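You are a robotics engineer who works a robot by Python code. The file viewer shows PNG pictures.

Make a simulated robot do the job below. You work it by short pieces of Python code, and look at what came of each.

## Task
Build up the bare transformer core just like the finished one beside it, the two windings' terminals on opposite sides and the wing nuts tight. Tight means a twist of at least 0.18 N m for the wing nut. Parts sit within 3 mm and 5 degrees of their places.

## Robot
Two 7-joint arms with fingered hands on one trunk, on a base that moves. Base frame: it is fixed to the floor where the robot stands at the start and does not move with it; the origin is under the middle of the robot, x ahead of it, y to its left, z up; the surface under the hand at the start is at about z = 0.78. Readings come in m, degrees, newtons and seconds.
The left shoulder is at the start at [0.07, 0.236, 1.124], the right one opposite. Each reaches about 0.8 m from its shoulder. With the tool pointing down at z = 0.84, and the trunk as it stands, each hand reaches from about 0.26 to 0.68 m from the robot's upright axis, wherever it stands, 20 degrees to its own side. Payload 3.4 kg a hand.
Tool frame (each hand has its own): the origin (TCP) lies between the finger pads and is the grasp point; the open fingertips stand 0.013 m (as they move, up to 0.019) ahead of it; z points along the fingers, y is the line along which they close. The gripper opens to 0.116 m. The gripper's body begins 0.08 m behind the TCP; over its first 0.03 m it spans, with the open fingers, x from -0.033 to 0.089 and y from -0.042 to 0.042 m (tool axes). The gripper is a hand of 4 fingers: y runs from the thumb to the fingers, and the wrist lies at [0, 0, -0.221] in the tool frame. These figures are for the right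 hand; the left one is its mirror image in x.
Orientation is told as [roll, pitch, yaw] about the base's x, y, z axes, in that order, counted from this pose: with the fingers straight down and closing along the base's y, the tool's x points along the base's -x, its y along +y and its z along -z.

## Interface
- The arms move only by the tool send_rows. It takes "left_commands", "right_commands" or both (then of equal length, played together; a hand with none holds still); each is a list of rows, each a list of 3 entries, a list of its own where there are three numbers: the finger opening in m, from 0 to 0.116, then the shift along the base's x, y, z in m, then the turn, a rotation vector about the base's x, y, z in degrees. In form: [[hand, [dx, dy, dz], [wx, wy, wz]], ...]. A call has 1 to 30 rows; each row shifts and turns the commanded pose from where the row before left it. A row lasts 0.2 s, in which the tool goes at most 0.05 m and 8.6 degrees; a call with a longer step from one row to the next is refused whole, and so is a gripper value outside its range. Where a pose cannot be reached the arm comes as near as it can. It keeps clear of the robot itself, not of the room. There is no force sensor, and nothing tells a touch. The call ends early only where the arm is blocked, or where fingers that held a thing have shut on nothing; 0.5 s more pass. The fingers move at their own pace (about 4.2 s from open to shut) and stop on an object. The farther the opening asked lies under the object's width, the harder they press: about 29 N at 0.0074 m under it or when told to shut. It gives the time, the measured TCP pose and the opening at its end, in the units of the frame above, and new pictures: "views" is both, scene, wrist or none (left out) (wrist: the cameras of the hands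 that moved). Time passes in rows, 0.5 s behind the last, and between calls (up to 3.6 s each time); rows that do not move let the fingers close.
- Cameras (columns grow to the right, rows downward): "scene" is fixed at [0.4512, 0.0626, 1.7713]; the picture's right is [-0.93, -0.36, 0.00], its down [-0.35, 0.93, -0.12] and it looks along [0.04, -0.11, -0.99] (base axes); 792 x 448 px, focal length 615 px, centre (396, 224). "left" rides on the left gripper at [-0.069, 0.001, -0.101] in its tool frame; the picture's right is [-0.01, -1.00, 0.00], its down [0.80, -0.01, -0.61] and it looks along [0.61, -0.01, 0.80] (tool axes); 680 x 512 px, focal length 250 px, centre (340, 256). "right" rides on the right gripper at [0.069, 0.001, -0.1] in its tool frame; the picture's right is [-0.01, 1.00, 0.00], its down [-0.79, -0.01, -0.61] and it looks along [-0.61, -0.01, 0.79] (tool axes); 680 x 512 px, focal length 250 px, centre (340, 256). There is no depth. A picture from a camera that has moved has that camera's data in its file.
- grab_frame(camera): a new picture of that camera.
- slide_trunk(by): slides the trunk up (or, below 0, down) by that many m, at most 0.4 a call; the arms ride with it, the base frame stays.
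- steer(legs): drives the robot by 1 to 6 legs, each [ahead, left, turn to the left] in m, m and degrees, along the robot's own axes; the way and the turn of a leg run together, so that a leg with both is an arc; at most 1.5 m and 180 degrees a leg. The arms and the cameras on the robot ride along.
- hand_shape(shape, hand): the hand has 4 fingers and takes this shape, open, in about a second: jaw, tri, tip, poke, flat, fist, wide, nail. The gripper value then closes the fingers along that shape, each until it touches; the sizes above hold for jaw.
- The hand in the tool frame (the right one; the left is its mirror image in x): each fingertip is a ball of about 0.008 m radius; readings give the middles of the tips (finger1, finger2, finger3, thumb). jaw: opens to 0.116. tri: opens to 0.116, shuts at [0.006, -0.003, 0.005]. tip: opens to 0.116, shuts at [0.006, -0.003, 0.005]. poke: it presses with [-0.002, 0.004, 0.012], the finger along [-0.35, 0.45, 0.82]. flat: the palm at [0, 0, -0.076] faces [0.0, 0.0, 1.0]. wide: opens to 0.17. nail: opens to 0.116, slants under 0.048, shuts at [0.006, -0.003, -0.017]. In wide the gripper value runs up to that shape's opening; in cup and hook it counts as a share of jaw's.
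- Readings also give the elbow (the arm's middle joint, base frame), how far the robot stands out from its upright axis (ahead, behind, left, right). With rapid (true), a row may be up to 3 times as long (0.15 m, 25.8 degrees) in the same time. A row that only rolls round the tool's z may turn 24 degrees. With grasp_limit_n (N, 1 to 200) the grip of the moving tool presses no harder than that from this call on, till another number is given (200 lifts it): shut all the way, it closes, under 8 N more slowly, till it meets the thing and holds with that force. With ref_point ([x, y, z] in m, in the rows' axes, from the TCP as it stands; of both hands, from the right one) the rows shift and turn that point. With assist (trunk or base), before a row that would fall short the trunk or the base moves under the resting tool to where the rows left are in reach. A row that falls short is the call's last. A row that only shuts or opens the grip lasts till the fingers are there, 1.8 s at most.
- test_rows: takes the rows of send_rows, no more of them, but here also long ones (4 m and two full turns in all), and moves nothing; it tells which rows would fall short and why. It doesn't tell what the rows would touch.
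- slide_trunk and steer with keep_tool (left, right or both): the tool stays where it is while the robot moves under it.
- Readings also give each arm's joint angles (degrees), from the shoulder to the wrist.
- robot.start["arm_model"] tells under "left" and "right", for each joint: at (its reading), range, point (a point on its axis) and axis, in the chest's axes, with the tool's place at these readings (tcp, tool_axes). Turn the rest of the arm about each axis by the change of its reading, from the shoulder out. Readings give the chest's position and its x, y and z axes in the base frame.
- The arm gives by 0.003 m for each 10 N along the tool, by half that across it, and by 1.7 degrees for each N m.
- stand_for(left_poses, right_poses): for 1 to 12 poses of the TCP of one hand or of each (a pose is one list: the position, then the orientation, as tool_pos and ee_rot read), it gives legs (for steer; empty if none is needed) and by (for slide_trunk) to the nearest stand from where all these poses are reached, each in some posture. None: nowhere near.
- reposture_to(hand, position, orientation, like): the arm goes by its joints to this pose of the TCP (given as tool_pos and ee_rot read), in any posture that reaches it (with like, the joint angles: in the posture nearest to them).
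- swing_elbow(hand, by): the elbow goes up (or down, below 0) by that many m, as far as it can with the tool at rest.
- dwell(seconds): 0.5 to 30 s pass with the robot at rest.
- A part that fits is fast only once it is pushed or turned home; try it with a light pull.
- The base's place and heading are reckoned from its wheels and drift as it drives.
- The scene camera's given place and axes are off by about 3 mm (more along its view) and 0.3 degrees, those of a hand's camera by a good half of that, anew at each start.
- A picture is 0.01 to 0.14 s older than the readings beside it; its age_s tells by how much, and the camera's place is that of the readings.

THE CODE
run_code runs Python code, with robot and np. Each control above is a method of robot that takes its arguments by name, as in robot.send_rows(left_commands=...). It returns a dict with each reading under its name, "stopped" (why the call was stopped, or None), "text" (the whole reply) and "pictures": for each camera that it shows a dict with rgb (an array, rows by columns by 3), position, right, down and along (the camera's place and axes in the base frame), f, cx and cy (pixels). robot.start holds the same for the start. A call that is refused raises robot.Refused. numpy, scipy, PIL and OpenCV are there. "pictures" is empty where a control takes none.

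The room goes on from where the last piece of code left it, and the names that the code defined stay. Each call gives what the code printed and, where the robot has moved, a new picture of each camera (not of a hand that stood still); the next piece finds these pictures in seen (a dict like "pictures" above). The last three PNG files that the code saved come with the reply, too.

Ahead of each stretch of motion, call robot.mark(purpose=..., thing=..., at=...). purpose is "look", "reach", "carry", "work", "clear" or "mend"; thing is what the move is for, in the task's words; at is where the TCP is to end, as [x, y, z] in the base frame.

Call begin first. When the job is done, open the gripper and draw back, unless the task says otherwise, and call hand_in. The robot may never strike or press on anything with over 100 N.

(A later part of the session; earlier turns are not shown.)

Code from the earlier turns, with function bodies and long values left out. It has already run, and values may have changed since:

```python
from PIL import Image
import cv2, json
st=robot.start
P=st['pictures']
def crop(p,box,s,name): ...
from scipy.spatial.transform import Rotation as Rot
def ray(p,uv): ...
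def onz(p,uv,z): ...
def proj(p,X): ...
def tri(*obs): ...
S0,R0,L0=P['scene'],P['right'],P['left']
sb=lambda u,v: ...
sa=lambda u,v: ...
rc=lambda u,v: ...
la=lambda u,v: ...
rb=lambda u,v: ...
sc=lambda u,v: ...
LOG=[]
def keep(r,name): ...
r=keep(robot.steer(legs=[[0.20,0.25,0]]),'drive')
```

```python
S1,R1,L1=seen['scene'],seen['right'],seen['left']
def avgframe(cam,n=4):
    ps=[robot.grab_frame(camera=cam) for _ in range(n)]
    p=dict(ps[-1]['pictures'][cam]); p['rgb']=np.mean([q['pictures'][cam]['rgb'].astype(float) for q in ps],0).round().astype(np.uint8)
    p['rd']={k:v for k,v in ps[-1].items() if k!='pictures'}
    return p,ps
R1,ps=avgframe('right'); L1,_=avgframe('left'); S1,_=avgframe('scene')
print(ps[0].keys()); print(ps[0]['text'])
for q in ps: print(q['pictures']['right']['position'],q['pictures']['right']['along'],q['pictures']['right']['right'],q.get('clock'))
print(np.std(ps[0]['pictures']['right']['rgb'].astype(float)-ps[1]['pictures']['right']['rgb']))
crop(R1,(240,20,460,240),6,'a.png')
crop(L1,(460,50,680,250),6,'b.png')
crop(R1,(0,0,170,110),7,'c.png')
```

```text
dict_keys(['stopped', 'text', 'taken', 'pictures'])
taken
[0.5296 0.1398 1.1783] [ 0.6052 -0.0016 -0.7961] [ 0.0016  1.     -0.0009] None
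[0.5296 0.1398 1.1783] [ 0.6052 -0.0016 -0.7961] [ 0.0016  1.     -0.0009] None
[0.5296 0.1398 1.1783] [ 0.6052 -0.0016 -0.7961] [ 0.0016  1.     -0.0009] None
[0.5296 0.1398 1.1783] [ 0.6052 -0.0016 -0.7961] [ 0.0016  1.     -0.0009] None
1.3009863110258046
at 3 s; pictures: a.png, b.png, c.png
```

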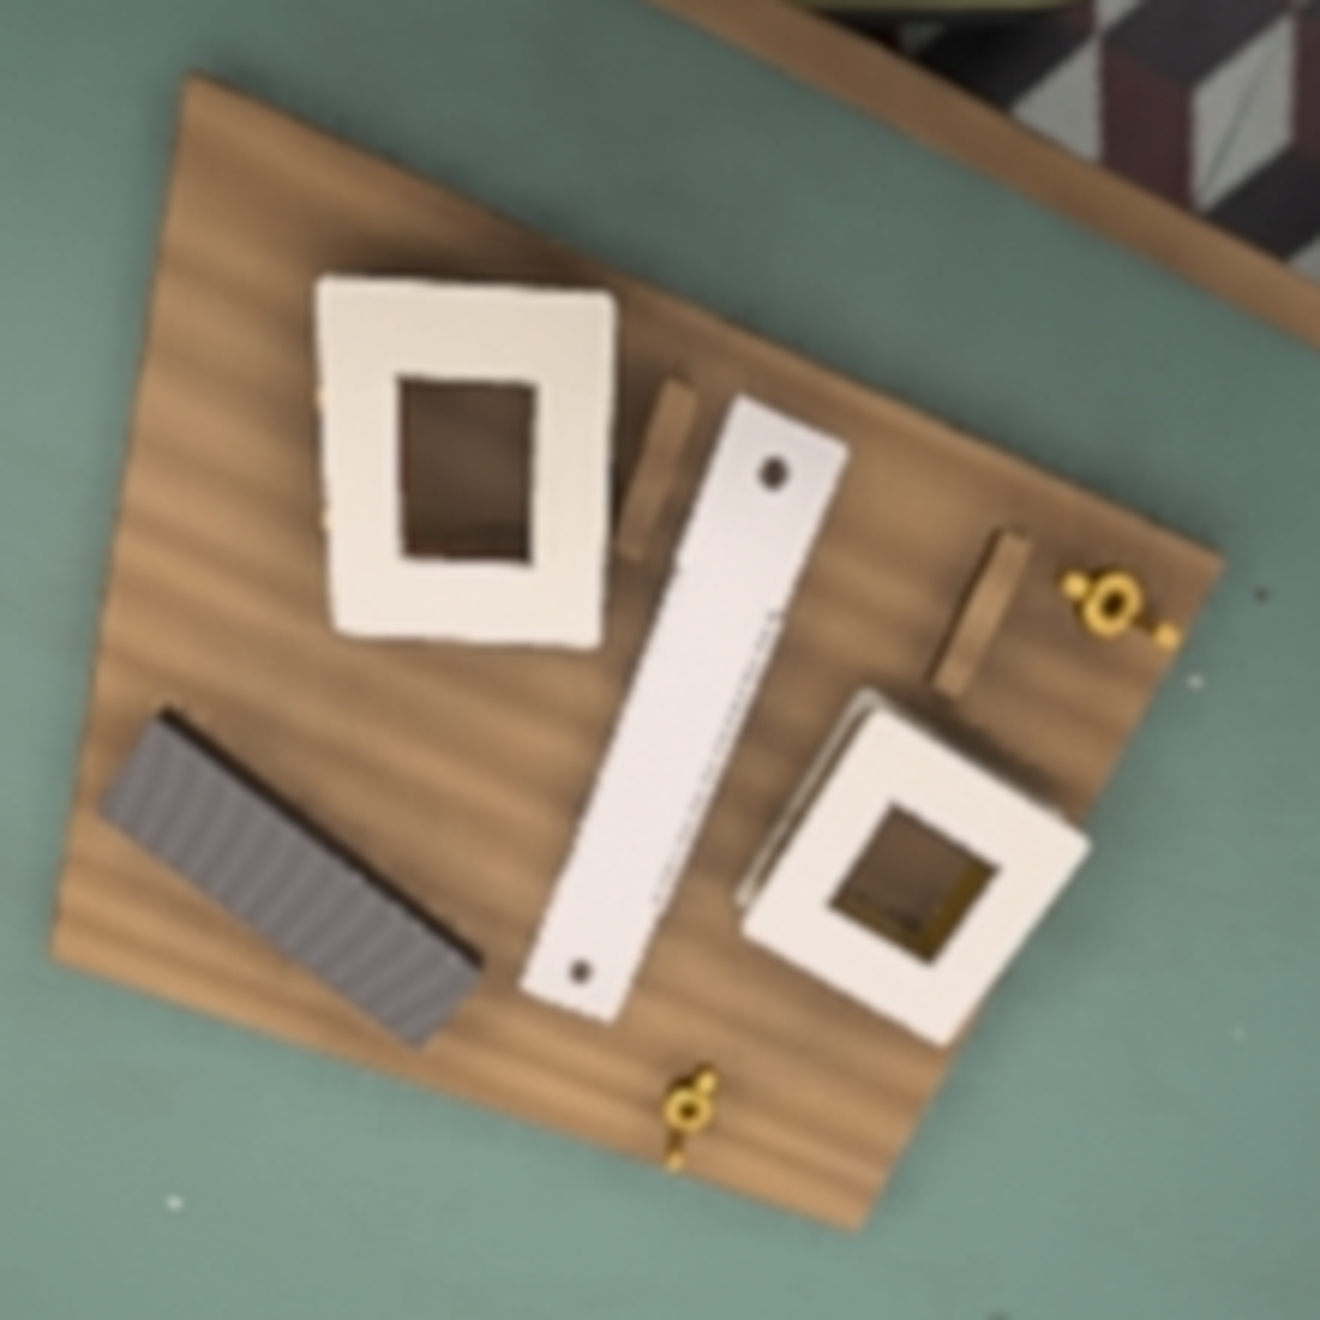

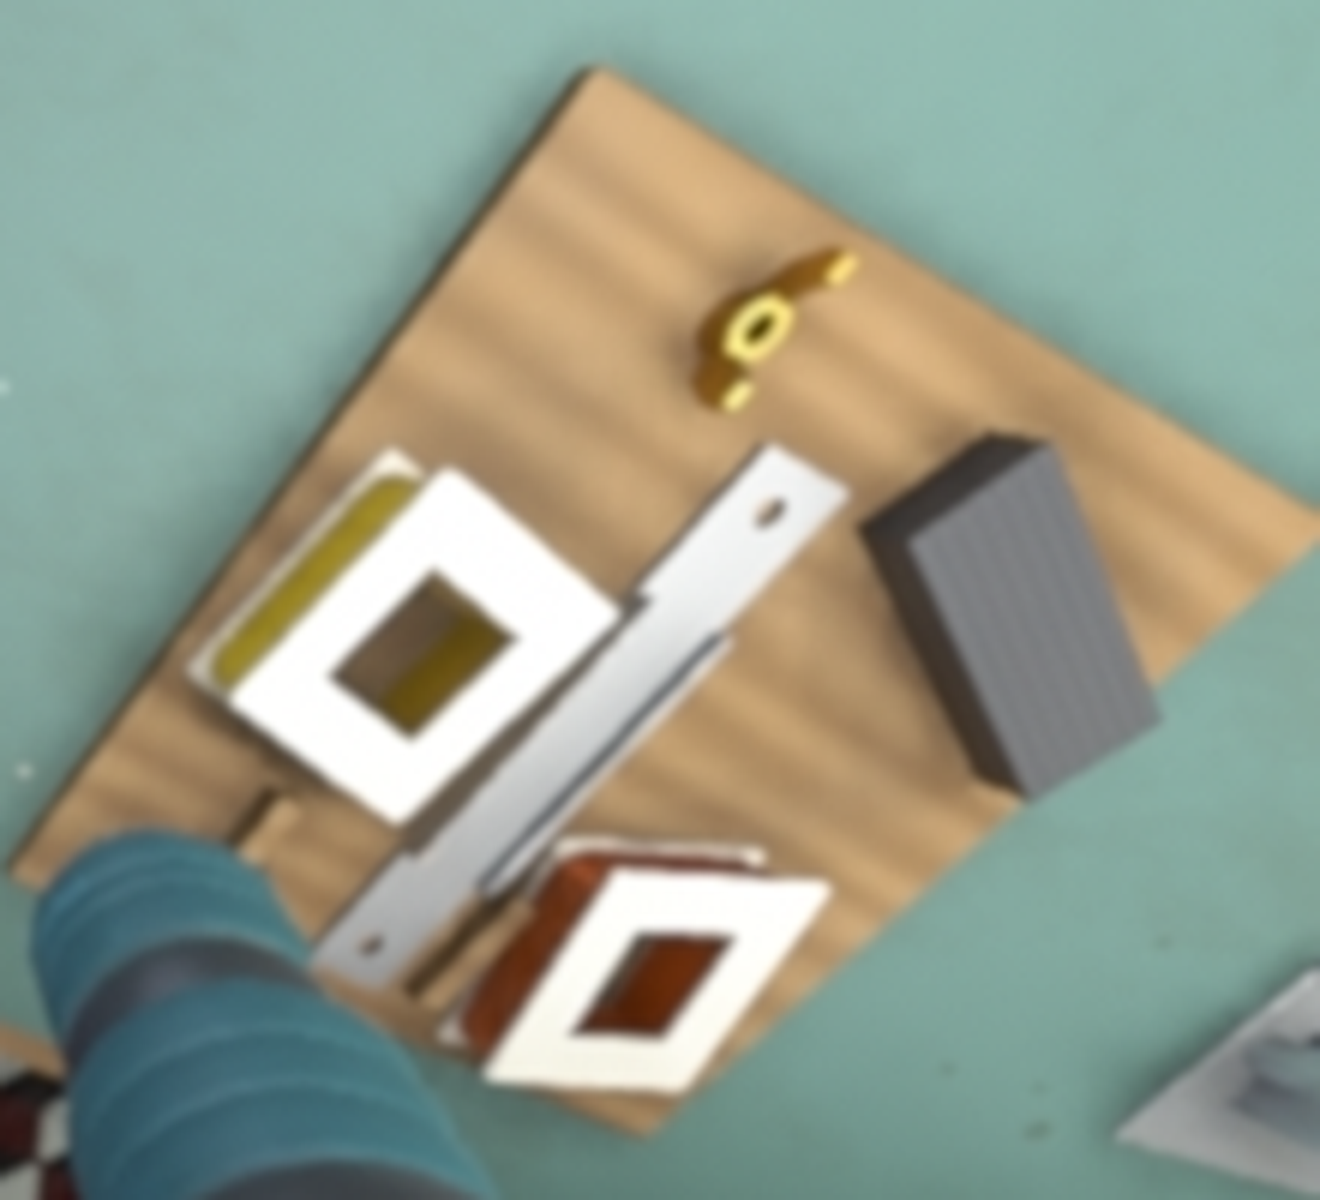

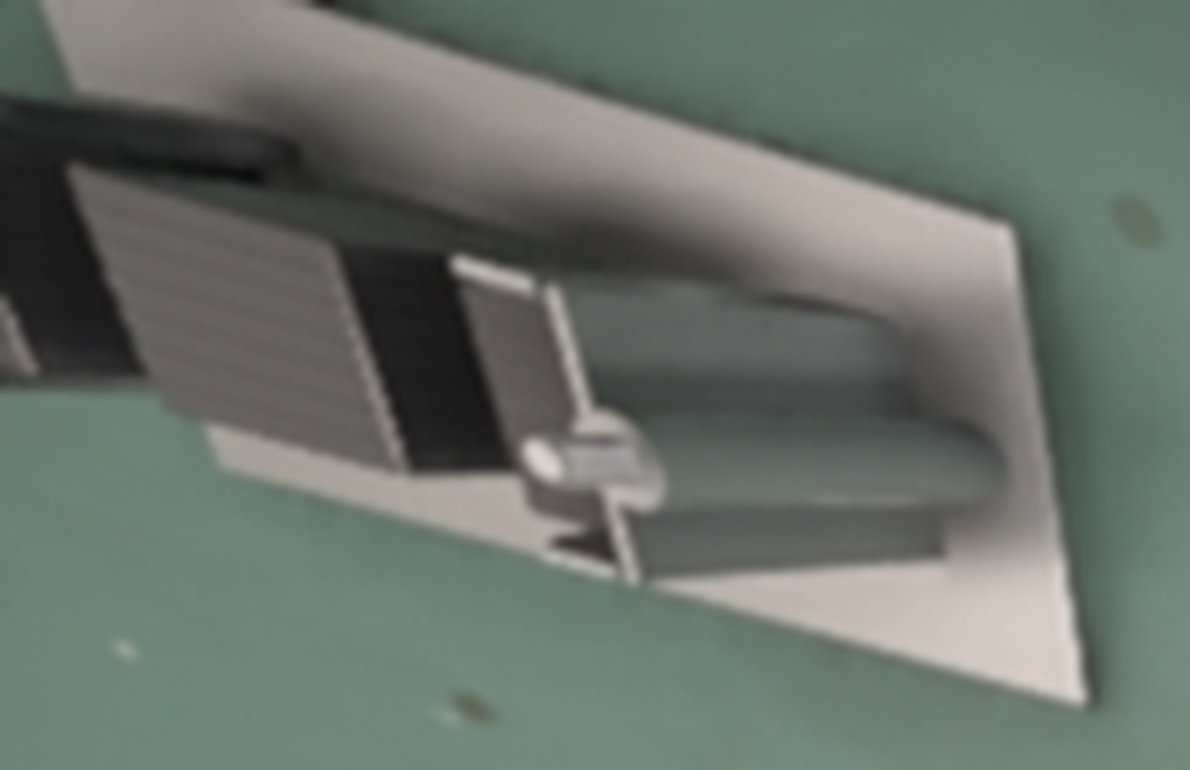

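```python
from scipy.optimize import least_squares
r1=lambda u,v:(240+u/6,20+v/6)
l1=lambda u,v:(460+u/6,50+v/6)
r1c=lambda u,v:(u/7,v/7)
IM=dict(S0=S0,R0=R0,L0=L0,R1=R1,L1=L1)
OBS={
'bd1':dict(S0=sa(1003,455),R0=rb(438,152),L0=la(942,587),R1=r1(188,70),L1=l1(648,1136)),
'bd2':dict(S0=sa(493,1028),L0=la(99,176),R1=r1(1225,561)),
'bd3':dict(S0=sa(57,623),R1=r1(859,1233),L1=l1(600,65)),
'bd4':dict(S0=sa(573,65),R0=rb(74,718),R1=r1(51,957)),
'O1':dict(S0=sa(879,492),R0=rb(545,323),L0=la(922,457),R1=r1(317,276),L1=l1(690,1094)),
'O2':dict(S0=sa(695,409),R0=rb(470,543),L0=la(1025,104),R1=r1(334,633),L1=l1(833,885)),
'O3':dict(S0=sa(614,580),L0=la(757,84),R1=r1(602,649),L1=l1(614,867)),
'O4':dict(S0=sa(796,664),L0=la(683,438),R1=r1(615,292),L1=l1(483,1081)),
'Y1':dict(S0=sa(388,617),R1=r1(741,930),L1=l1(621,614)),
'Y2':dict(S0=sa(497,760),R1=r1(878,706),L1=l1(397,824)),
'Y3':dict(S0=sa(338,892),R1=r1(1091,847),L1=l1(229,697)),
'Y4':dict(S0=sa(223,745),R1=r1(942,1049),L1=l1(449,466)),
'Y3b':dict(L1=l1(187,668),R1=r1(1058,815)),
'Yh1':dict(S0=sa(373,682),R1=r1(829,905),L1=l1(519,637)),
'Yh2':dict(S0=sa(429,753),R1=r1(894,801),L1=l1(413,741)),
'Yh3':dict(S0=sa(348,820),R1=r1(1001,869),L1=l1(328,677)),
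'Yh4':dict(S0=sa(292,749),R1=r1(931,968),L1=l1(436,567)),
'K1':dict(S0=sa(659,180),R0=rb(197,640),R1=r1(98,808),L1=l1(1163,720)),
'K2':dict(S0=sa(699,253),R0=rb(264,580),R1=r1(159,717),L1=l1(1031,801)),
'K3':dict(S0=sa(430,400),R1=r1(482,975),L1=l1(907,542)),
'K4':dict(S0=sa(386,324),R1=r1(420,1049),L1=l1(1050,442)),
'h1':dict(S0=sa(667,731),L0=la(542,272),R1=r1(773,472),L1=l1(371,945)),
'h2':dict(S0=sa(392,470),R1=r1(580,972),L1=l1(770,513)),
's1':dict(S0=sa(720,721),L0=la(570,349),R1=r1(739,394)),
's2':dict(S0=sa(664,786),L0=la(474,297),R1=r1(849,451)),
's3':dict(S0=sa(339,481),R1=r1(611,1024),L1=l1(771,443)),
's4':dict(S0=sa(398,418),R1=r1(520,987),L1=l1(850,493)),
'n1':dict(S0=sa(494,942),L0=la(210,124),R1=r1(1113,604)),
'n1a':dict(S0=sa(520,916),L0=la(258,151),R1=r1(1075,585)),
'n1b':dict(S0=sa(460,975),L0=la(153,87),R1=r1(1166,635)),
'n2':dict(S0=sa(241,516),R1=r1(688,1110),L1=l1(759,329)),
'n2a':dict(S0=sa(264,541),R1=r1(706,1083),L1=l1(738,396)),
'n2b':dict(S0=sa(205,491),R1=r1(674,1161),L1=l1(842,268)),
'p1':dict(S0=sb(525,672),R0=rc(897,362),L0=(654.5,147)),
'p2':dict(S0=sb(274,1020),R0=rc(1248,447),L0=(577,118),R1=r1c(1013,228),L1=l1(1115,1136)),
'p3':dict(S0=sb(98,893),R1=r1c(1087,705),L0=(623,55)),
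'stL':dict(S0=sb(205,870),R0=rc(1196,633),R1=r1c(543,459)),
'stR':dict(S0=sb(438,553),R0=rc(858,560)),
'shL':dict(S0=sb(205,880),R0=rc(1198,617),R1=r1c(620,460)),
'c1':dict(S0=sb(317,672),R0=rc(997,580),R1=r1c(160,403)),
'c2':dict(S0=sb(257,752),R0=rc(1080,596),R1=r1c(410,474)),
'c3':dict(S0=sb(327,800),R1=r1c(331,245)),
'c4':dict(S0=sb(387,718),R1=r1c(68,163)),
'g1':dict(S0=sb(178,826),R0=rc(1166,633),R1=r1c(632,580)),
'g2':dict(S0=sb(272,887),R0=rc(1184,558),R1=r1c(548,288)),
'k1':dict(S0=sb(254,1077),R1=r1c(1137,221),L0=(534,99)),
'k2':dict(S0=sb(24,847),R1=r1c(472,707)),
'k3':dict(S0=sa(334,34),R1=r1(175,1202)),
'k4':dict(S0=sa(413,1000),R1=r1(1195,681),L1=l1(24,771),L0=la(82,15)),
'k5':dict(S0=sa(455,1055),R1=r1(1261,594),L0=la(41,127)),
'k6':dict(S0=sa(107,996),R1=r1(1238,1033),L1=l1(2,386)),
}
def adj(p,x):
    q=dict(p);Rm=Rot.from_rotvec(x[3:]).as_matrix()
    q['position']=p['position']+x[:3]
    M=np.stack([p['right'],p['down'],p['along']],1);U,_,Vt=np.linalg.svd(M);M=Rm@U@Vt
    q['right'],q['down'],q['along']=M.T
    return q
def BA(IM,OBS,pri):
    ks=list(IM);ns=list(OBS)
    X0=np.concatenate([tri(*[(IM[k],uv) for k,uv in OBS[n].items()])[0] for n in ns])
    def f(x):
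        C={k:adj(IM[k],x[6*i:6*i+6]) for i,k in enumerate(ks)};X=x[6*len(ks):].reshape(-1,3);res=[]
        for i,k in enumerate(ks): res+=list(x[6*i:6*i+6]/pri[k])
        for j,n in enumerate(ns):
            for k,uv in OBS[n].items(): res+=list((proj(C[k],X[j])-uv)/0.3)
        return np.array(res)
    s=least_squares(f,np.r_[np.zeros(6*len(ks)),X0],loss='soft_l1',f_scale=2,x_scale=0.001)
    x=s.x;C={k:adj(IM[k],x[6*i:6*i+6]) for i,k in enumerate(ks)};X=dict(zip(ns,x[6*len(ks):].reshape(-1,3)))
    for i,k in enumerate(ks): print(k,x[6*i:6*i+3]*1000,np.degrees(x[6*i+3:6*i+6]))
    for n in ns: print(n,X[n],max(np.linalg.norm(proj(C[k],X[n])-uv) for k,uv in OBS[n].items()).round(2))
    return C,X
d=np.radians
pri=dict(S0=[.005,.005,.005,d(.3),d(.3),d(.5)],R0=[.004,.004,.002,d(.2),d(.2),d(.5)],L0=[.004,.004,.002,d(.2),d(.2),d(.5)],R1=[.0018]*3+[d(.2)]*3,L1=[.0018]*3+[d(.2)]*3)
C,X=BA(IM,OBS,pri)
def dist(a,b): v=X[b]-X[a]; return round(1000*np.linalg.norm(v),1),round(np.degrees(np.arctan2(v[1],v[0])),1)
for a,b in [('O1','O2'),('O2','O3'),('O4','O3'),('O1','O4'),('Y2','Y1'),('Y2','Y3'),('Y3','Y4'),('Y1','Y4'),('Yh2','Yh1'),('Yh2','Yh3'),('Yh3','Yh4'),('Yh1','Yh4'),('K1','K2'),('K2','K3'),('K3','K4'),('K1','K4'),('h1','h2'),('s1','s2'),('s2','s3'),('stR','stL'),('c1','c2'),('c2','c3'),('c4','c3'),('c1','c4'),('p1','p2'),('p2','p3'),('n1a','n1b'),('n2a','n2b'),('g1','g2')]: print(a,b,dist(a,b))
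```

```text
S0 [4.4284 0.1398 0.1612] [-0.3886  0.066   0.4373]
R0 [1.6054 1.8311 0.0241] [0.0575 0.0434 0.1989]
L0 [4.3253 2.0398 0.3177] [-0.0616  0.0773 -0.0221]
R1 [-2.3027 -0.9637 -0.7469] [ 0.1823 -0.0356  0.1334]
L1 [0.3272 0.1512 0.4376] [-0.0519 -0.1716 -0.2264]
bd1 [0.4962 0.0594 0.7858] 0.4
bd2 [0.579  0.2821 0.7876] 0.41
bd3 [0.7557 0.2172 0.7871] 0.33
bd4 [ 0.6721 -0.0061  0.7857] 0.11
O1 [0.5278 0.0844 0.8112] 0.57
O2 [0.5904 0.0819 0.8105] 0.53
O3 [0.5935 0.1396 0.8085] 0.55
O4 [0.5307 0.1428 0.8096] 0.41
Y1 [0.6557 0.1745 0.8109] 1.32
Y2 [0.6054 0.2027 0.8104] 0.25
Y3 [0.6361 0.257  0.8099] 0.28
Y4 [0.6863 0.2287 0.8104] 0.71
Y3b [0.6357 0.2551 0.7856] 0.11
Yh1 [0.6504 0.1951 0.8103] 0.44
Yh2 [0.626  0.2084 0.8103] 0.2
Yh3 [0.6412 0.236  0.8108] 0.16
Yh4 [0.6656 0.2224 0.8111] 0.14
K1 [0.6298 0.0192 0.8024] 0.72
K2 [0.6095 0.036  0.8011] 0.92
K3 [0.6703 0.1094 0.8019] 0.49
K4 [0.6913 0.0922 0.8025] 0.28
h1 [0.5624 0.1779 0.7903] 0.29
h2 [0.6742 0.1346 0.7908] 0.28
s1 [0.5479 0.1693 0.7912] 0.29
s2 [0.5577 0.1939 0.7913] 0.42
s3 [0.6886 0.1434 0.7907] 0.36
s4 [0.6786 0.1187 0.7908] 0.39
n1 [0.5871 0.2559 0.7962] 0.27
n1a [0.5824 0.2451 0.8009] 0.05
n1b [0.5925 0.2678 0.8007] 0.24
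n2 [0.7115 0.1644 0.7961] 0.33
n2a [0.6997 0.1682 0.8041] 0.27
n2b [0.7231 0.1605 0.8039] 0.2
p1 [ 0.4603 -0.2295  0.7823] 0.44
p2 [ 0.4966 -0.0906  0.7829] 1.28
p3 [ 0.5651 -0.1093  0.7818] 0.39
stL [ 0.5276 -0.1116  0.8758] 0.35
stR [ 0.4978 -0.2278  0.8742] 0.23
shL [ 0.5278 -0.1108  0.8639] 0.34
c1 [ 0.5211 -0.1872  0.8477] 0.43
c2 [ 0.5293 -0.1568  0.8467] 0.45
c3 [ 0.5034 -0.1509  0.8462] 0.18
c4 [ 0.495  -0.1817  0.846 ] 0.13
g1 [ 0.542  -0.1245  0.855 ] 0.77
g2 [ 0.5086 -0.1168  0.8545] 0.63
k1 [ 0.4903 -0.0849  0.7056] 17.92
k2 [ 0.5524 -0.0977  0.9223] 16.24
k3 [0.7501 0.012  0.7783] 0.02
k4 [0.6064 0.2847 0.779 ] 0.25
k5 [0.588  0.2963 0.7769] 0.16
k6 [0.6963 0.3182 0.7795] 0.16
O1 O2 (np.float64(62.7), np.float64(-2.3))
O2 O3 (np.float64(57.8), np.float64(86.9))
O4 O3 (np.float64(62.9), np.float64(-2.9))
O1 O4 (np.float64(58.5), np.float64(87.1))
Y2 Y1 (np.float64(57.7), np.float64(-29.2))
Y2 Y3 (np.float64(62.4), np.float64(60.5))
Y3 Y4 (np.float64(57.6), np.float64(-29.3))
Y1 Y4 (np.float64(62.2), np.float64(60.6))
Yh2 Yh1 (np.float64(27.8), np.float64(-28.6))
Yh2 Yh3 (np.float64(31.5), np.float64(61.1))
Yh3 Yh4 (np.float64(28.0), np.float64(-29.1))
Yh1 Yh4 (np.float64(31.2), np.float64(60.8))
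K1 K2 (np.float64(26.3), np.float64(140.4))
K2 K3 (np.float64(95.3), np.float64(50.4))
K3 K4 (np.float64(27.2), np.float64(-39.4))
K1 K4 (np.float64(95.4), np.float64(49.9))
h1 h2 (np.float64(119.9), np.float64(-21.2))
s1 s2 (np.float64(26.4), np.float64(68.3))
s2 s3 (np.float64(140.4), np.float64(-21.1))
stR stL (np.float64(119.9), np.float64(75.6))
c1 c2 (np.float64(31.5), np.float64(74.9))
c2 c3 (np.float64(26.5), np.float64(167.1))
c4 c3 (np.float64(31.9), np.float64(74.7))
c1 c4 (np.float64(26.7), np.float64(168.2))
p1 p2 (np.float64(143.5), np.float64(75.3))
p2 p3 (np.float64(70.9), np.float64(-15.2))
n1a n1b (np.float64(24.9), np.float64(65.9))
n2a n2b (np.float64(24.6), np.float64(-18.2))
g1 g2 (np.float64(34.3), np.float64(166.9))
at 3 s; pictures: none, as the robot has not moved
```

```python
for rd,pr,pl in [(st,R0,L0),(r,R1,L1)]:
    Rc=np.array(rd['chest axes']);c=np.array(rd['chest position'])
    print(Rc@(pr['position']-c),Rc@pr['right'],Rc@pr['along'],Rc@(pl['position']-c),Rc@pl['right'],Rc@(np.array(rd['right_tool_pos'])-c),Rc@(np.array(rd['left_tool_pos'])-c))
print(repr(R1['position']),[float(v) for v in R1['position']],r['right_tool_pos'],r['right_ee_rot'])
D0=np.diag([-1.,1,-1])
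def Rtool(rpy): return Rot.from_euler('xyz',rpy,degrees=True).as_matrix()@D0
def camM(p):
    M=np.stack([p['right'],p['down'],p['along']],1);U,_,Vt=np.linalg.svd(M);return U@Vt
for rd,pr in [(st,R0),(r,R1)]:
    Rt=Rtool(rd['right_ee_rot']);print(Rt.T@(pr['position']-rd['right_tool_pos']),(Rt.T@camM(pr)).T.ravel())
CMD=dict(p=np.array([0.598,0.1385,1.078]),yaw=0.45,g=0.116)
def mkrows(way,g=None,vmax=0.035,wmax=8.0,ease=True,gend=1.0):
    """way: list of (xyz,yaw); smooth path through the way points, eased at both ends"""
    pts=[np.r_[CMD['p'],CMD['yaw']]]+[np.r_[np.array(p,float),y] for p,y in way]
    pts=np.array(pts)
    if len(pts)>2:  # round the corners
        for _ in range(3):
            q=[pts[0]]
            for i in range(1,len(pts)-1):
                for nb in (pts[i-1],pts[i+1]):
                    L=np.linalg.norm((nb-pts[i])[:3]);q.append(pts[i]+(nb-pts[i])*min(0.25,0.02/max(L,1e-6)))
            pts=np.array(q+[pts[-1]])
    dd=np.diff(pts,axis=0);c=np.maximum(np.linalg.norm(dd[:,:3],axis=1)/vmax,np.abs(dd[:,3])/wmax)+1e-9
    s=np.r_[0,np.cumsum(c)]
    n=max(1,int(np.ceil(s[-1]+(1.0 if ease and s[-1]>1 else 0))))
    w=np.ones(n)
    if ease and n>2: w[0]=w[-1]=0.5
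    t=np.r_[0,np.cumsum(w)]/w.sum()*s[-1]
    Q=np.stack([np.interp(t,s,pts[:,i]) for i in range(4)],1);dq=np.diff(Q,axis=0)
    g=CMD['g'] if g is None else g
    return [[float(g),[float(v) for v in q[:3]],[0.,0.,float(q[3])]] for q in dq]
def send(rows,name='',**kw):
    global last
    r=robot.send_rows(right_commands=rows,views='wrist',**kw)
    for row in rows: CMD['p']=CMD['p']+row[1];CMD['yaw']+=row[2][2];CMD['g']=row[0]
    r['cmd']=dict(CMD);keep(r,name);last=r
    print(name,'n',len(rows),'stopped',r['stopped'],'cmd',CMD['p'],round(CMD['yaw'],2),'| meas',r['right_tool_pos'],r['right_ee_rot'],'open',r['right_opening'],'j',r['right_joint angles'],'t',r['clock'])
    return r
rows=mkrows([([0.6458,0.2156,0.875],60.7)],g=0.082)
print(len(rows)); print(robot.test_rows(right_commands=rows)['text'])
def tst(poses):
    p=CMD['p'].copy();y=CMD['yaw'];rows=[]
    for q,yy in poses: rows.append([0.05,list(np.array(q)-p),[0,0,yy-y]]);p=np.array(q);y=yy
    print(robot.test_rows(right_commands=rows)['text'])
tst([([0.646,0.216,0.805],60.7),([0.646,0.216,0.9],60.7),([0.512,-0.169,0.9],75.5),([0.512,-0.169,0.815],75.5),([0.56,0.112,0.9],-3),([0.56,0.112,0.805],-3),([0.512,-0.169,0.9],-104.5),([0.7115,0.1644,0.80],-18),([0.587,0.256,0.8],66),([0.498,-0.228,0.88],66)])
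```

```text
[ 0.3236 -0.1118  0.0561] [0.0091 1.     0.0003] [ 0.6086 -0.0054 -0.7935] [0.5449 0.2336 0.0507] [ 0.0097 -1.     -0.0001] [ 0.392  -0.1132 -0.0444] [ 0.4767  0.2318 -0.0488]
[ 0.3243 -0.1131  0.0547] [ 0.0095  1.     -0.0008] [ 0.6073 -0.0063 -0.7945] [0.5446 0.2316 0.0491] [ 0.0085 -1.      0.0026] [ 0.3935 -0.1147 -0.0454] [ 0.4777  0.2306 -0.0501]
array([0.5296, 0.1398, 1.1783]) [0.5296, 0.1398, 1.1783] [0.5986, 0.1387, 1.078] [0.0, 0.1, 0.6]
[ 0.0683  0.0014 -0.1006] [-0.0091  1.      0.0001 -0.7941 -0.0072 -0.6077 -0.6077 -0.0056  0.7942]
[ 0.0692  0.0018 -0.1002] [-0.012   0.9999  0.0009 -0.795  -0.0091 -0.6066 -0.6065 -0.008   0.795 ]
9
every row is in reach
right fingertips at the last pose, as now bent (base frame): [[0.577, 0.232, 0.87], [0.596, 0.266, 0.87], [0.711, 0.201, 0.87], [0.692, 0.168, 0.87]]
every row is in reach
right fingertips at the last pose, as now bent (base frame): [[0.428, -0.217, 0.876], [0.444, -0.182, 0.875], [0.564, -0.236, 0.876], [0.549, -0.271, 0.876]]
at 3 s; pictures: scene
```

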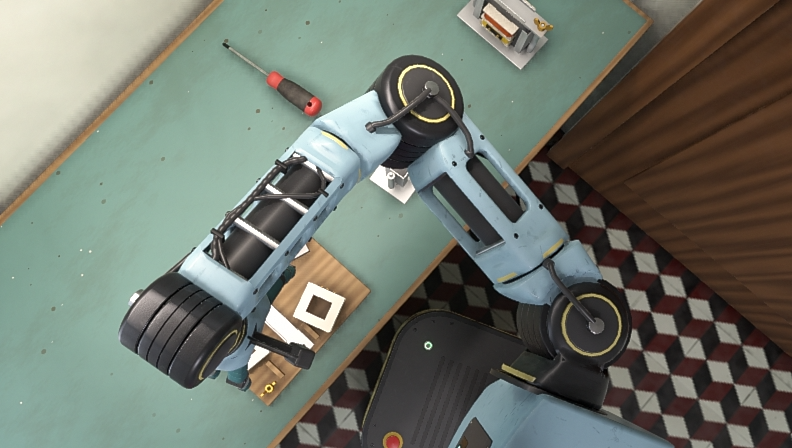

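```python
V={}
def snap(name,n=3):
    ps=[robot.grab_frame(camera='right')['pictures']['right'] for _ in range(n)]
    p=dict(ps[-1]);p['rgb']=np.mean([q['rgb'].astype(float) for q in ps],0).round().astype(np.uint8)
    p['cmd']=dict(CMD);p['rd']={k:v for k,v in last.items() if k!='pictures'}
    V[name]=p
    Rt=Rtool([0,0,CMD['yaw']])
    print(name,'cam in cmd frame',Rt.T@(p['position']-CMD['p']),(Rt.T@camM(p)).T.ravel())
    return p
robot.mark(purpose='reach',thing='yellow winding',at=[0.6458,0.2156,0.807])
rows=mkrows([([0.6458,0.2156,0.865],60.7)],g=0.080)
send(rows[:5],'toY1');snap('R2')
send(rows[5:],'toY2');snap('R3')
print(last['right_fingertips'])
crop(V['R2'],(140,0,540,300),3.5,'a.png');crop(V['R3'],(140,0,540,300),3.5,'b.png')
```

```text
toY1 n 5 stopped None cmd [0.6249 0.1819 0.9582] 34.34 | meas [0.6255, 0.1831, 0.9579] [-0.1, 0.2, 34.2] open 0.0811 j [93.4, 31.3, -83.7, 106.6, 95.0, -97.0, -48.0] t 5.0
R2 cam in cmd frame [ 0.0681  0.0022 -0.0994] [-0.0123  0.9999  0.0019 -0.7964 -0.0087 -0.6047 -0.6046 -0.009   0.7964]
toY2 n 4 stopped None cmd [0.6458 0.2156 0.865 ] 60.7 | meas [0.6447, 0.2182, 0.8648] [0.2, 0.0, 60.5] open 0.0812 j [85.7, 23.7, -91.2, 97.9, 85.7, -87.5, -75.8] t 6.3
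R3 cam in cmd frame [ 0.0671  0.0031 -0.1016] [-0.0117  0.9999 -0.004  -0.7951 -0.0117 -0.6064 -0.6064 -0.0039  0.7952]
[[0.019, 0.048, 0.0055], [-0.0185, 0.049, 0.0053], [-0.0183, -0.0485, 0.0053], [0.0191, -0.0474, 0.0057]]
at 6 s; pictures: scene, right, a.png, b.png
```

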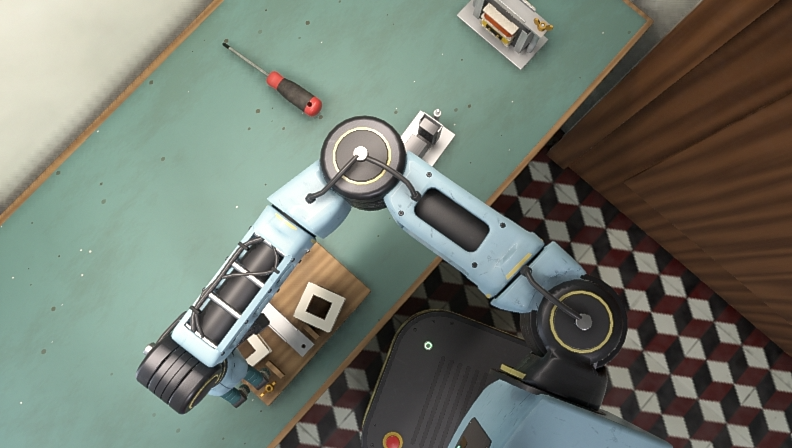

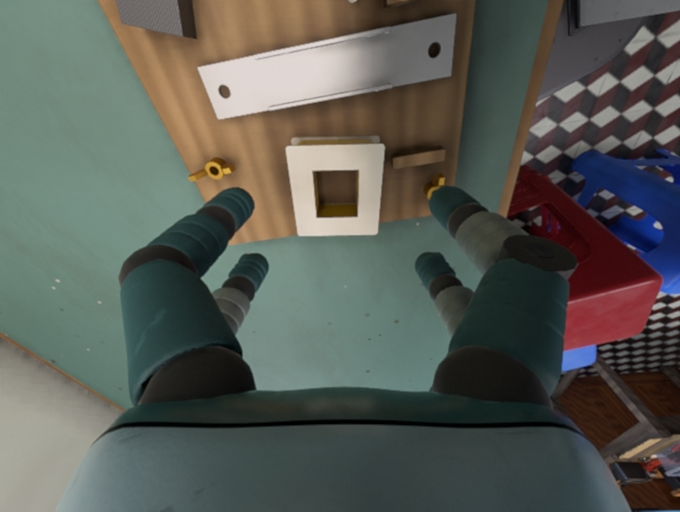

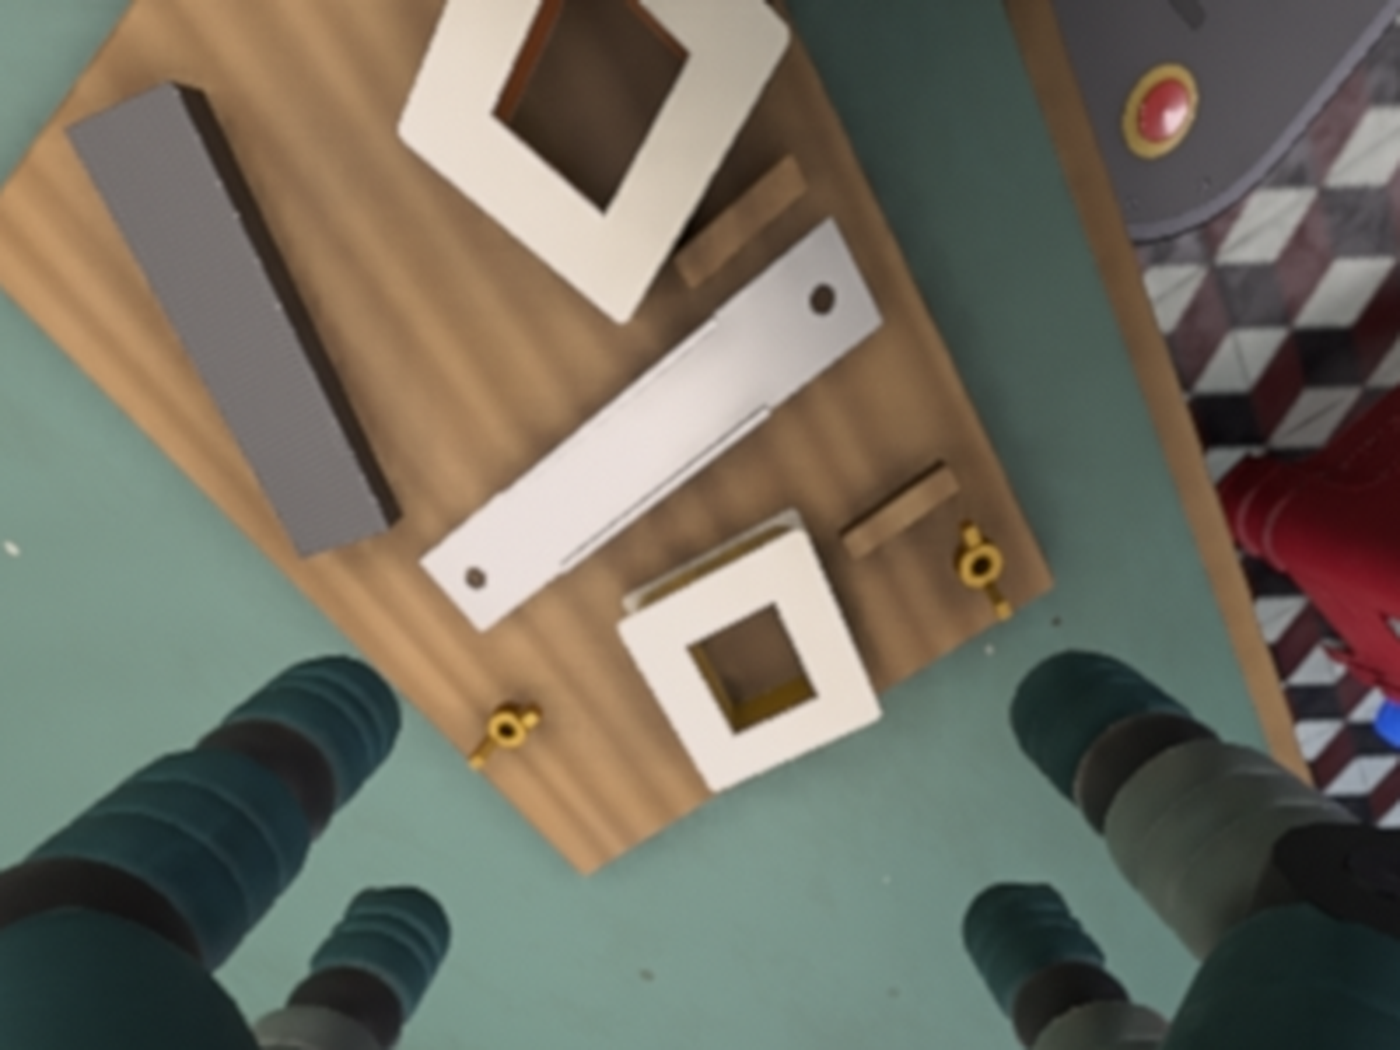

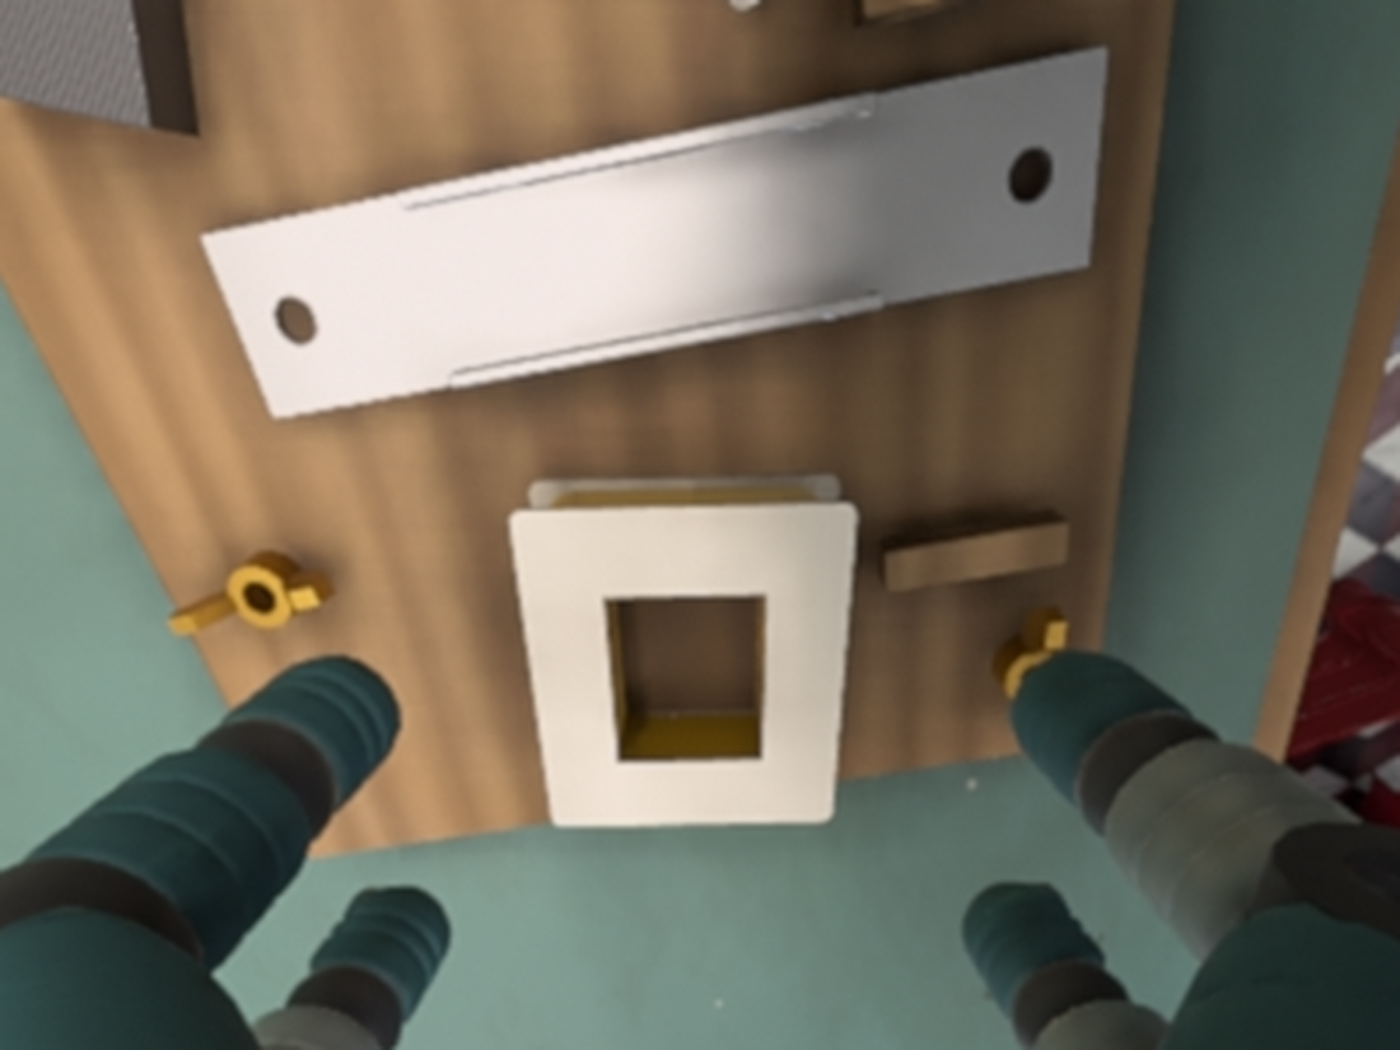

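```python
from scipy.ndimage import map_coordinates, gaussian_filter
from PIL import ImageDraw
def seg(a,b,n,m=0.08):
    t=np.linspace(m,1-m,n)[:,None];a=np.array(a,float);b=np.array(b,float)
    return a+(b-a)*t,np.tile((b-a)/np.linalg.norm(b-a),(n,1))
def rect(name,L,W,z,n,cx=0,cy=0,m=0.08):
    a,b=L/2,W/2
    return {name+'+x':seg([cx+a,cy-b,z],[cx+a,cy+b,z],n,m),name+'-x':seg([cx-a,cy-b,z],[cx-a,cy+b,z],n,m),name+'+y':seg([cx-a,cy+b,z],[cx+a,cy+b,z],n,m),name+'-y':seg([cx-a,cy-b,z],[cx+a,cy-b,z],n,m)}
def circ(c,r,n=16,a0=0,a1=360):
    t=np.radians(np.linspace(a0,a1,n,endpoint=(a1-a0)<360))
    return np.array(c)+r*np.stack([np.cos(t),np.sin(t),0*t],1),np.stack([-np.sin(t),np.cos(t),0*t],1)
# all in mm and degrees; poses are [x,y,z,roll,pitch,yaw], origin in the top face
Q=dict(bL=62.,bW=57.5,bl=31.8,bw=28.,bH=23.,kL=95.3,kW=26.7,kH=15.5,sL=140.,sW=26.,sD=120.,sr=3.,dL=237.5,dW=188.,nr=2.6,nR=5.7)
def setpose(n,v):
    for k,x in zip('xyzabc',v): Q[n+'.'+k]=float(x)
def getpose(n,q=None): q=q or Q; return np.array([q[n+'.'+k] for k in 'xyzabc'])
def RT(n,q=None):
    v=getpose(n,q);return Rot.from_euler('xyz',v[3:],degrees=True).as_matrix(),v[:3]
setpose('Y',[645.8,215.6,810.2,0,0,60.7]);setpose('O',[560.6,112.2,810.2,0,0,-2.7]);setpose('K',[650.2,64.2,802,0,0,50.2])
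setpose('S',[618.3,156.3,790.5,0,0,-21.2]);setpose('B',[625.8,138.2,786.5,0,0,69.6]);setpose('N1',[587.1,255.9,796,0,0,66]);setpose('N2',[711.5,164.4,796,0,0,-18])
def m_bob(q): return {**rect('o',q['bL'],q['bW'],0,12),**rect('i',q['bl'],q['bw'],0,8,m=.12),**rect('ib',q['bl'],q['bw'],-q['bH'],8,m=.12),**rect('ob',q['bL'],q['bW'],-q['bH'],10)}
def m_yoke(q): return {**rect('t',q['kL'],q['kW'],0,10),**rect('b',q['kL'],q['kW'],-q['kH'],10)}
def m_strap(q):
    a,b=q['sL']/2,q['sW']/2;E={}
    for s,sn in((1,'+'),(-1,'-')):
        E['e'+sn]=seg([s*a,-b,0],[s*a,b,0],7,.12);E['h'+sn]=circ([s*q['sD']/2,0,0],q['sr'],12)
        for t,tn in((1,'+'),(-1,'-')): E['s'+sn+tn]=seg([s*a,t*b,0],[s*42,t*b,0],7)
    return E
def m_board(q): return rect('t',q['dL'],q['dW'],0,24,m=.03)
def m_nut(q): return {'h':circ([0,0,0],q['nr'],12),'R+':circ([0,0,0],q['nR'],6,40,140),'R-':circ([0,0,0],q['nR'],6,220,320)}
MOD=dict(Y=m_bob,O=m_bob,K=m_yoke,S=m_strap,B=m_board,N=m_nut)
def world(n,q):
    R,t=RT(n,q);return {k:(P_@R.T+t,T@R.T) for k,(P_,T) in MOD[n[0]](q).items()}
def cam(k,q=None):
    q=q or Q;p=V[k]
    if k+'.x' not in q: setpose(k,np.zeros(6)); q=Q
    v=getpose(k,q);M=Rot.from_rotvec(np.radians(v[3:])).as_matrix()@camM(p)
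    return dict(position=p['position']*1000+v[:3],right=M[:,0],down=M[:,1],along=M[:,2],f=p['f'],cx=p['cx'],cy=p['cy'],rgb=p['rgb'])
def fingermask(p):
    if 'fm' not in p:
        im=p['rgb'].astype(float);r_,g_,b_=im[...,0],im[...,1],im[...,2]
        m=((b_>1.45*r_+2)&(g_>1.3*r_)).astype(np.uint8)
        m=cv2.morphologyEx(m,cv2.MORPH_OPEN,np.ones((5,5),np.uint8))
        if p['f']<300: m[380:]=1
        p['fm']=cv2.dilate(m,np.ones((9,9),np.uint8))>0
    return p['fm']
import fnmatch
def sel(E,pats): return [e for e in E if any(fnmatch.fnmatchcase(e,pt) for pt in pats.split())]
def measure(k,n,pats,w,thr=3.0):
    c=cam(k);E=world(n,Q);im=V[k]['rgb'].astype(float);H,W=im.shape[:2];fm=fingermask(V[k]);out=[]
    s=np.arange(-w-1,w+1.01,0.125)
    for e in sel(E,pats):
        Pw,T=E[e];uv=proj(c,Pw);t=proj(c,Pw+T*.05)-uv;t/=np.linalg.norm(t,axis=1)[:,None];nn=np.stack([-t[:,1],t[:,0]],1)
        idx=[];U=[];N=[]
        for i in range(len(uv)):
            if (Pw[i]-c['position'])@c['along']<10 or not(4<uv[i,0]<W-4 and 4<uv[i,1]<H-4) or fm[int(uv[i,1]),int(uv[i,0])]: continue
            g=uv[i]+s[:,None,None]*nn[i]+np.array([-1,-.5,0,.5,1])[None,:,None]*t[i]-0.5
            pr=np.stack([map_coordinates(im[...,ch],[g[...,1],g[...,0]],order=1,mode='nearest').mean(1) for ch in range(3)],1)
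            gr=np.linalg.norm(gaussian_filter(pr,(3,0),order=(1,0),mode='nearest'),axis=1)*8/1.73
            sc_=gr*np.exp(-0.5*(s/(1.2*w))**2)
            loc=np.where((gr[1:-1]>gr[:-2])&(gr[1:-1]>=gr[2:])&(np.abs(s[1:-1])<=w))[0]+1
            if not len(loc): continue
            j=loc[np.argmax(sc_[loc])]
            if gr[j]<thr: continue
            a,b=max(0,j-8),min(len(s),j+9);ww=np.maximum(gr[a:b]-0.7*gr[j],0)
            idx.append(i);U.append(uv[i]+nn[i]*(ww@s[a:b]/ww.sum()));N.append(nn[i])
        if idx: out.append((k,n,e,np.array(idx),np.array(U),np.array(N)))
    return out
def names(spec):
    o=[]
    for s in spec.split():
        o+= [s.split(':')[0]+'.'+c for c in s.split(':')[1]] if ':' in s else [s]
    return o
def fit(uses,free,prior=None,ws=(4,2,1.5),sig=0.35,verbose=True):
    for k,_,_ in uses: cam(k)
    fr=names(free)
    for w in ws:
        M=[m for k,n,pats in uses for m in measure(k,n,pats,w)]
        def f(x,parts=False):
            q=dict(Q);q.update(zip(fr,x));cs={k:cam(k,q) for k in {m[0] for m in M}};Ws={n:world(n,q) for n in {m[1] for m in M}}
            rs=[((proj(cs[k],Ws[n][e][0][i])-U)*N).sum(1) for k,n,e,i,U,N in M]
            if parts: return rs
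            r_=np.concatenate(rs)/sig;r_=np.sign(r_)*np.sqrt(2.25*np.log1p(r_**2/2.25))
            return np.r_[r_,prior(q) if prior else [],(x-x0)/20]
        x0=np.array([Q[a] for a in fr]);s=least_squares(f,x0,max_nfev=15);Q.update(zip(fr,map(float,s.x)))
    sd=dict(zip(fr,np.sqrt(np.diag(np.linalg.inv(s.jac.T@s.jac)))))
    if verbose:
        rs=f(s.x,True)
        for k,n,_ in uses:
            a=[r_ for m,r_ in zip(M,rs) if m[0]==k and m[1]==n]
            if a: print(k,n,'n',sum(map(len,a)),'mad %.2f'%np.median(np.abs(np.concatenate(a))),' '.join('%s:%.1f'%(m[2],np.median(r_)) for m,r_ in zip(M,rs) if m[0]==k and m[1]==n and abs(np.median(r_))>.45))
        for sp in free.split(): print('  ',' '.join('%s=%.2f(%.2f)'%(a,Q[a],sd[a]) for a in names(sp)))
def show(k,uses,box,s,name,gain=1.0):
    im=Image.fromarray((255*(V[k]['rgb']/255.)**(1/gain)).astype(np.uint8)).crop(box);im=im.resize((int(im.width*s),int(im.height*s)),Image.BICUBIC);dr=ImageDraw.Draw(im);c=cam(k)
    for kk,n,pats in uses:
        if kk!=k: continue
        E=world(n,Q)
        for e in sel(E,pats):
            for u,v in (proj(c,E[e][0])-box[:2])*s: dr.ellipse([u-1.5,v-1.5,u+1.5,v+1.5],fill=(255,0,0) if n[0]!='C' else (0,80,255))
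    im.save(name)
V.update(R1=R1,L1=L1,S0=S0,R0=R0,L0=L0)
for k in C:
    setpose(k,np.r_[(C[k]['position']-V[k]['position'])*1000,np.degrees(Rot.from_matrix(camM(C[k])@camM(V[k]).T).as_rotvec())])
setpose('m',np.zeros(6))   # mount error in the tool's axes
Mn=camM(dict(right=np.array([-.0113,1,0]),down=np.array([-.795,-.009,-.6064]),along=np.array([-.6064,-.0068,.795])))
def campri(ks,q):
    o=[];m=getpose('m',q)
    for k in ks:
        Rt=camM(V[k])@Mn.T;v=getpose(k,q)
        o+=list((v[:3]-Rt@m[:3])/0.55)+list((v[3:]-Rt@m[3:])/0.13)
    return np.r_[o,m[:3]/1.8,m[3:]/0.18]
U1=[('R1','Y','o?? i??'),('R1','O','o?? i??'),('R1','K','t*'),('R1','S','e* s*'),('R1','B','*'),
 ('R2','Y','o?? i??'),('R2','O','o?? i??'),('R2','K','t*'),('R2','S','*'),('R2','B','*'),
 ('R3','Y','o?? i??'),('R3','K','t*'),('R3','S','*'),('R3','B','t+x t-y'),
 ('L1','Y','o?? i??'),('L1','O','o?? i??'),('L1','K','t*'),('L1','B','t-x t-y'),
 ('S0','Y','o?? i??'),('S0','O','o?? i??'),('S0','K','t*'),('S0','S','e* s*'),('S0','B','*')]
for k in('R2','R3'): fit([u for u in U1 if u[0]==k],k+':xyzabc',ws=(7,4,2))
show('R2',U1,(140,0,540,300),3.5,'a.png');show('R3',U1,(140,0,540,300),3.5,'b.png');crop(S0,(205,315,280,385),14,'c.png')
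```

```text
R2 Y n 80 mad 0.38 o-x:0.7 o+y:0.7 o-y:-0.6
R2 O n 52 mad 0.27 o+y:0.8 o-y:-0.5 i-x:0.6
R2 K n 40 mad 0.55 t+y:0.6 t-y:-0.9
R2 S n 66 mad 0.16 s--:-0.5
R2 B n 65 mad 0.17 
   R2.x=-0.85(0.35) R2.y=-0.58(0.28) R2.z=-1.64(0.14) R2.a=0.06(0.06) R2.b=-0.24(0.08) R2.c=0.04(0.02)
R3 Y n 80 mad 0.34 o-y:-0.5 i-x:0.7
R3 K n 11 mad 0.63 t+x:-0.7
R3 S n 66 mad 0.26 h+:-0.5 s-+:0.5
R3 B n 26 mad 0.21 
   R3.x=-0.21(0.22) R3.y=0.53(0.23) R3.z=-1.70(0.08) R3.a=-0.50(0.07) R3.b=-0.03(0.07) R3.c=-0.30(0.02)
at 6 s; pictures: a.png, b.png, c.png
```

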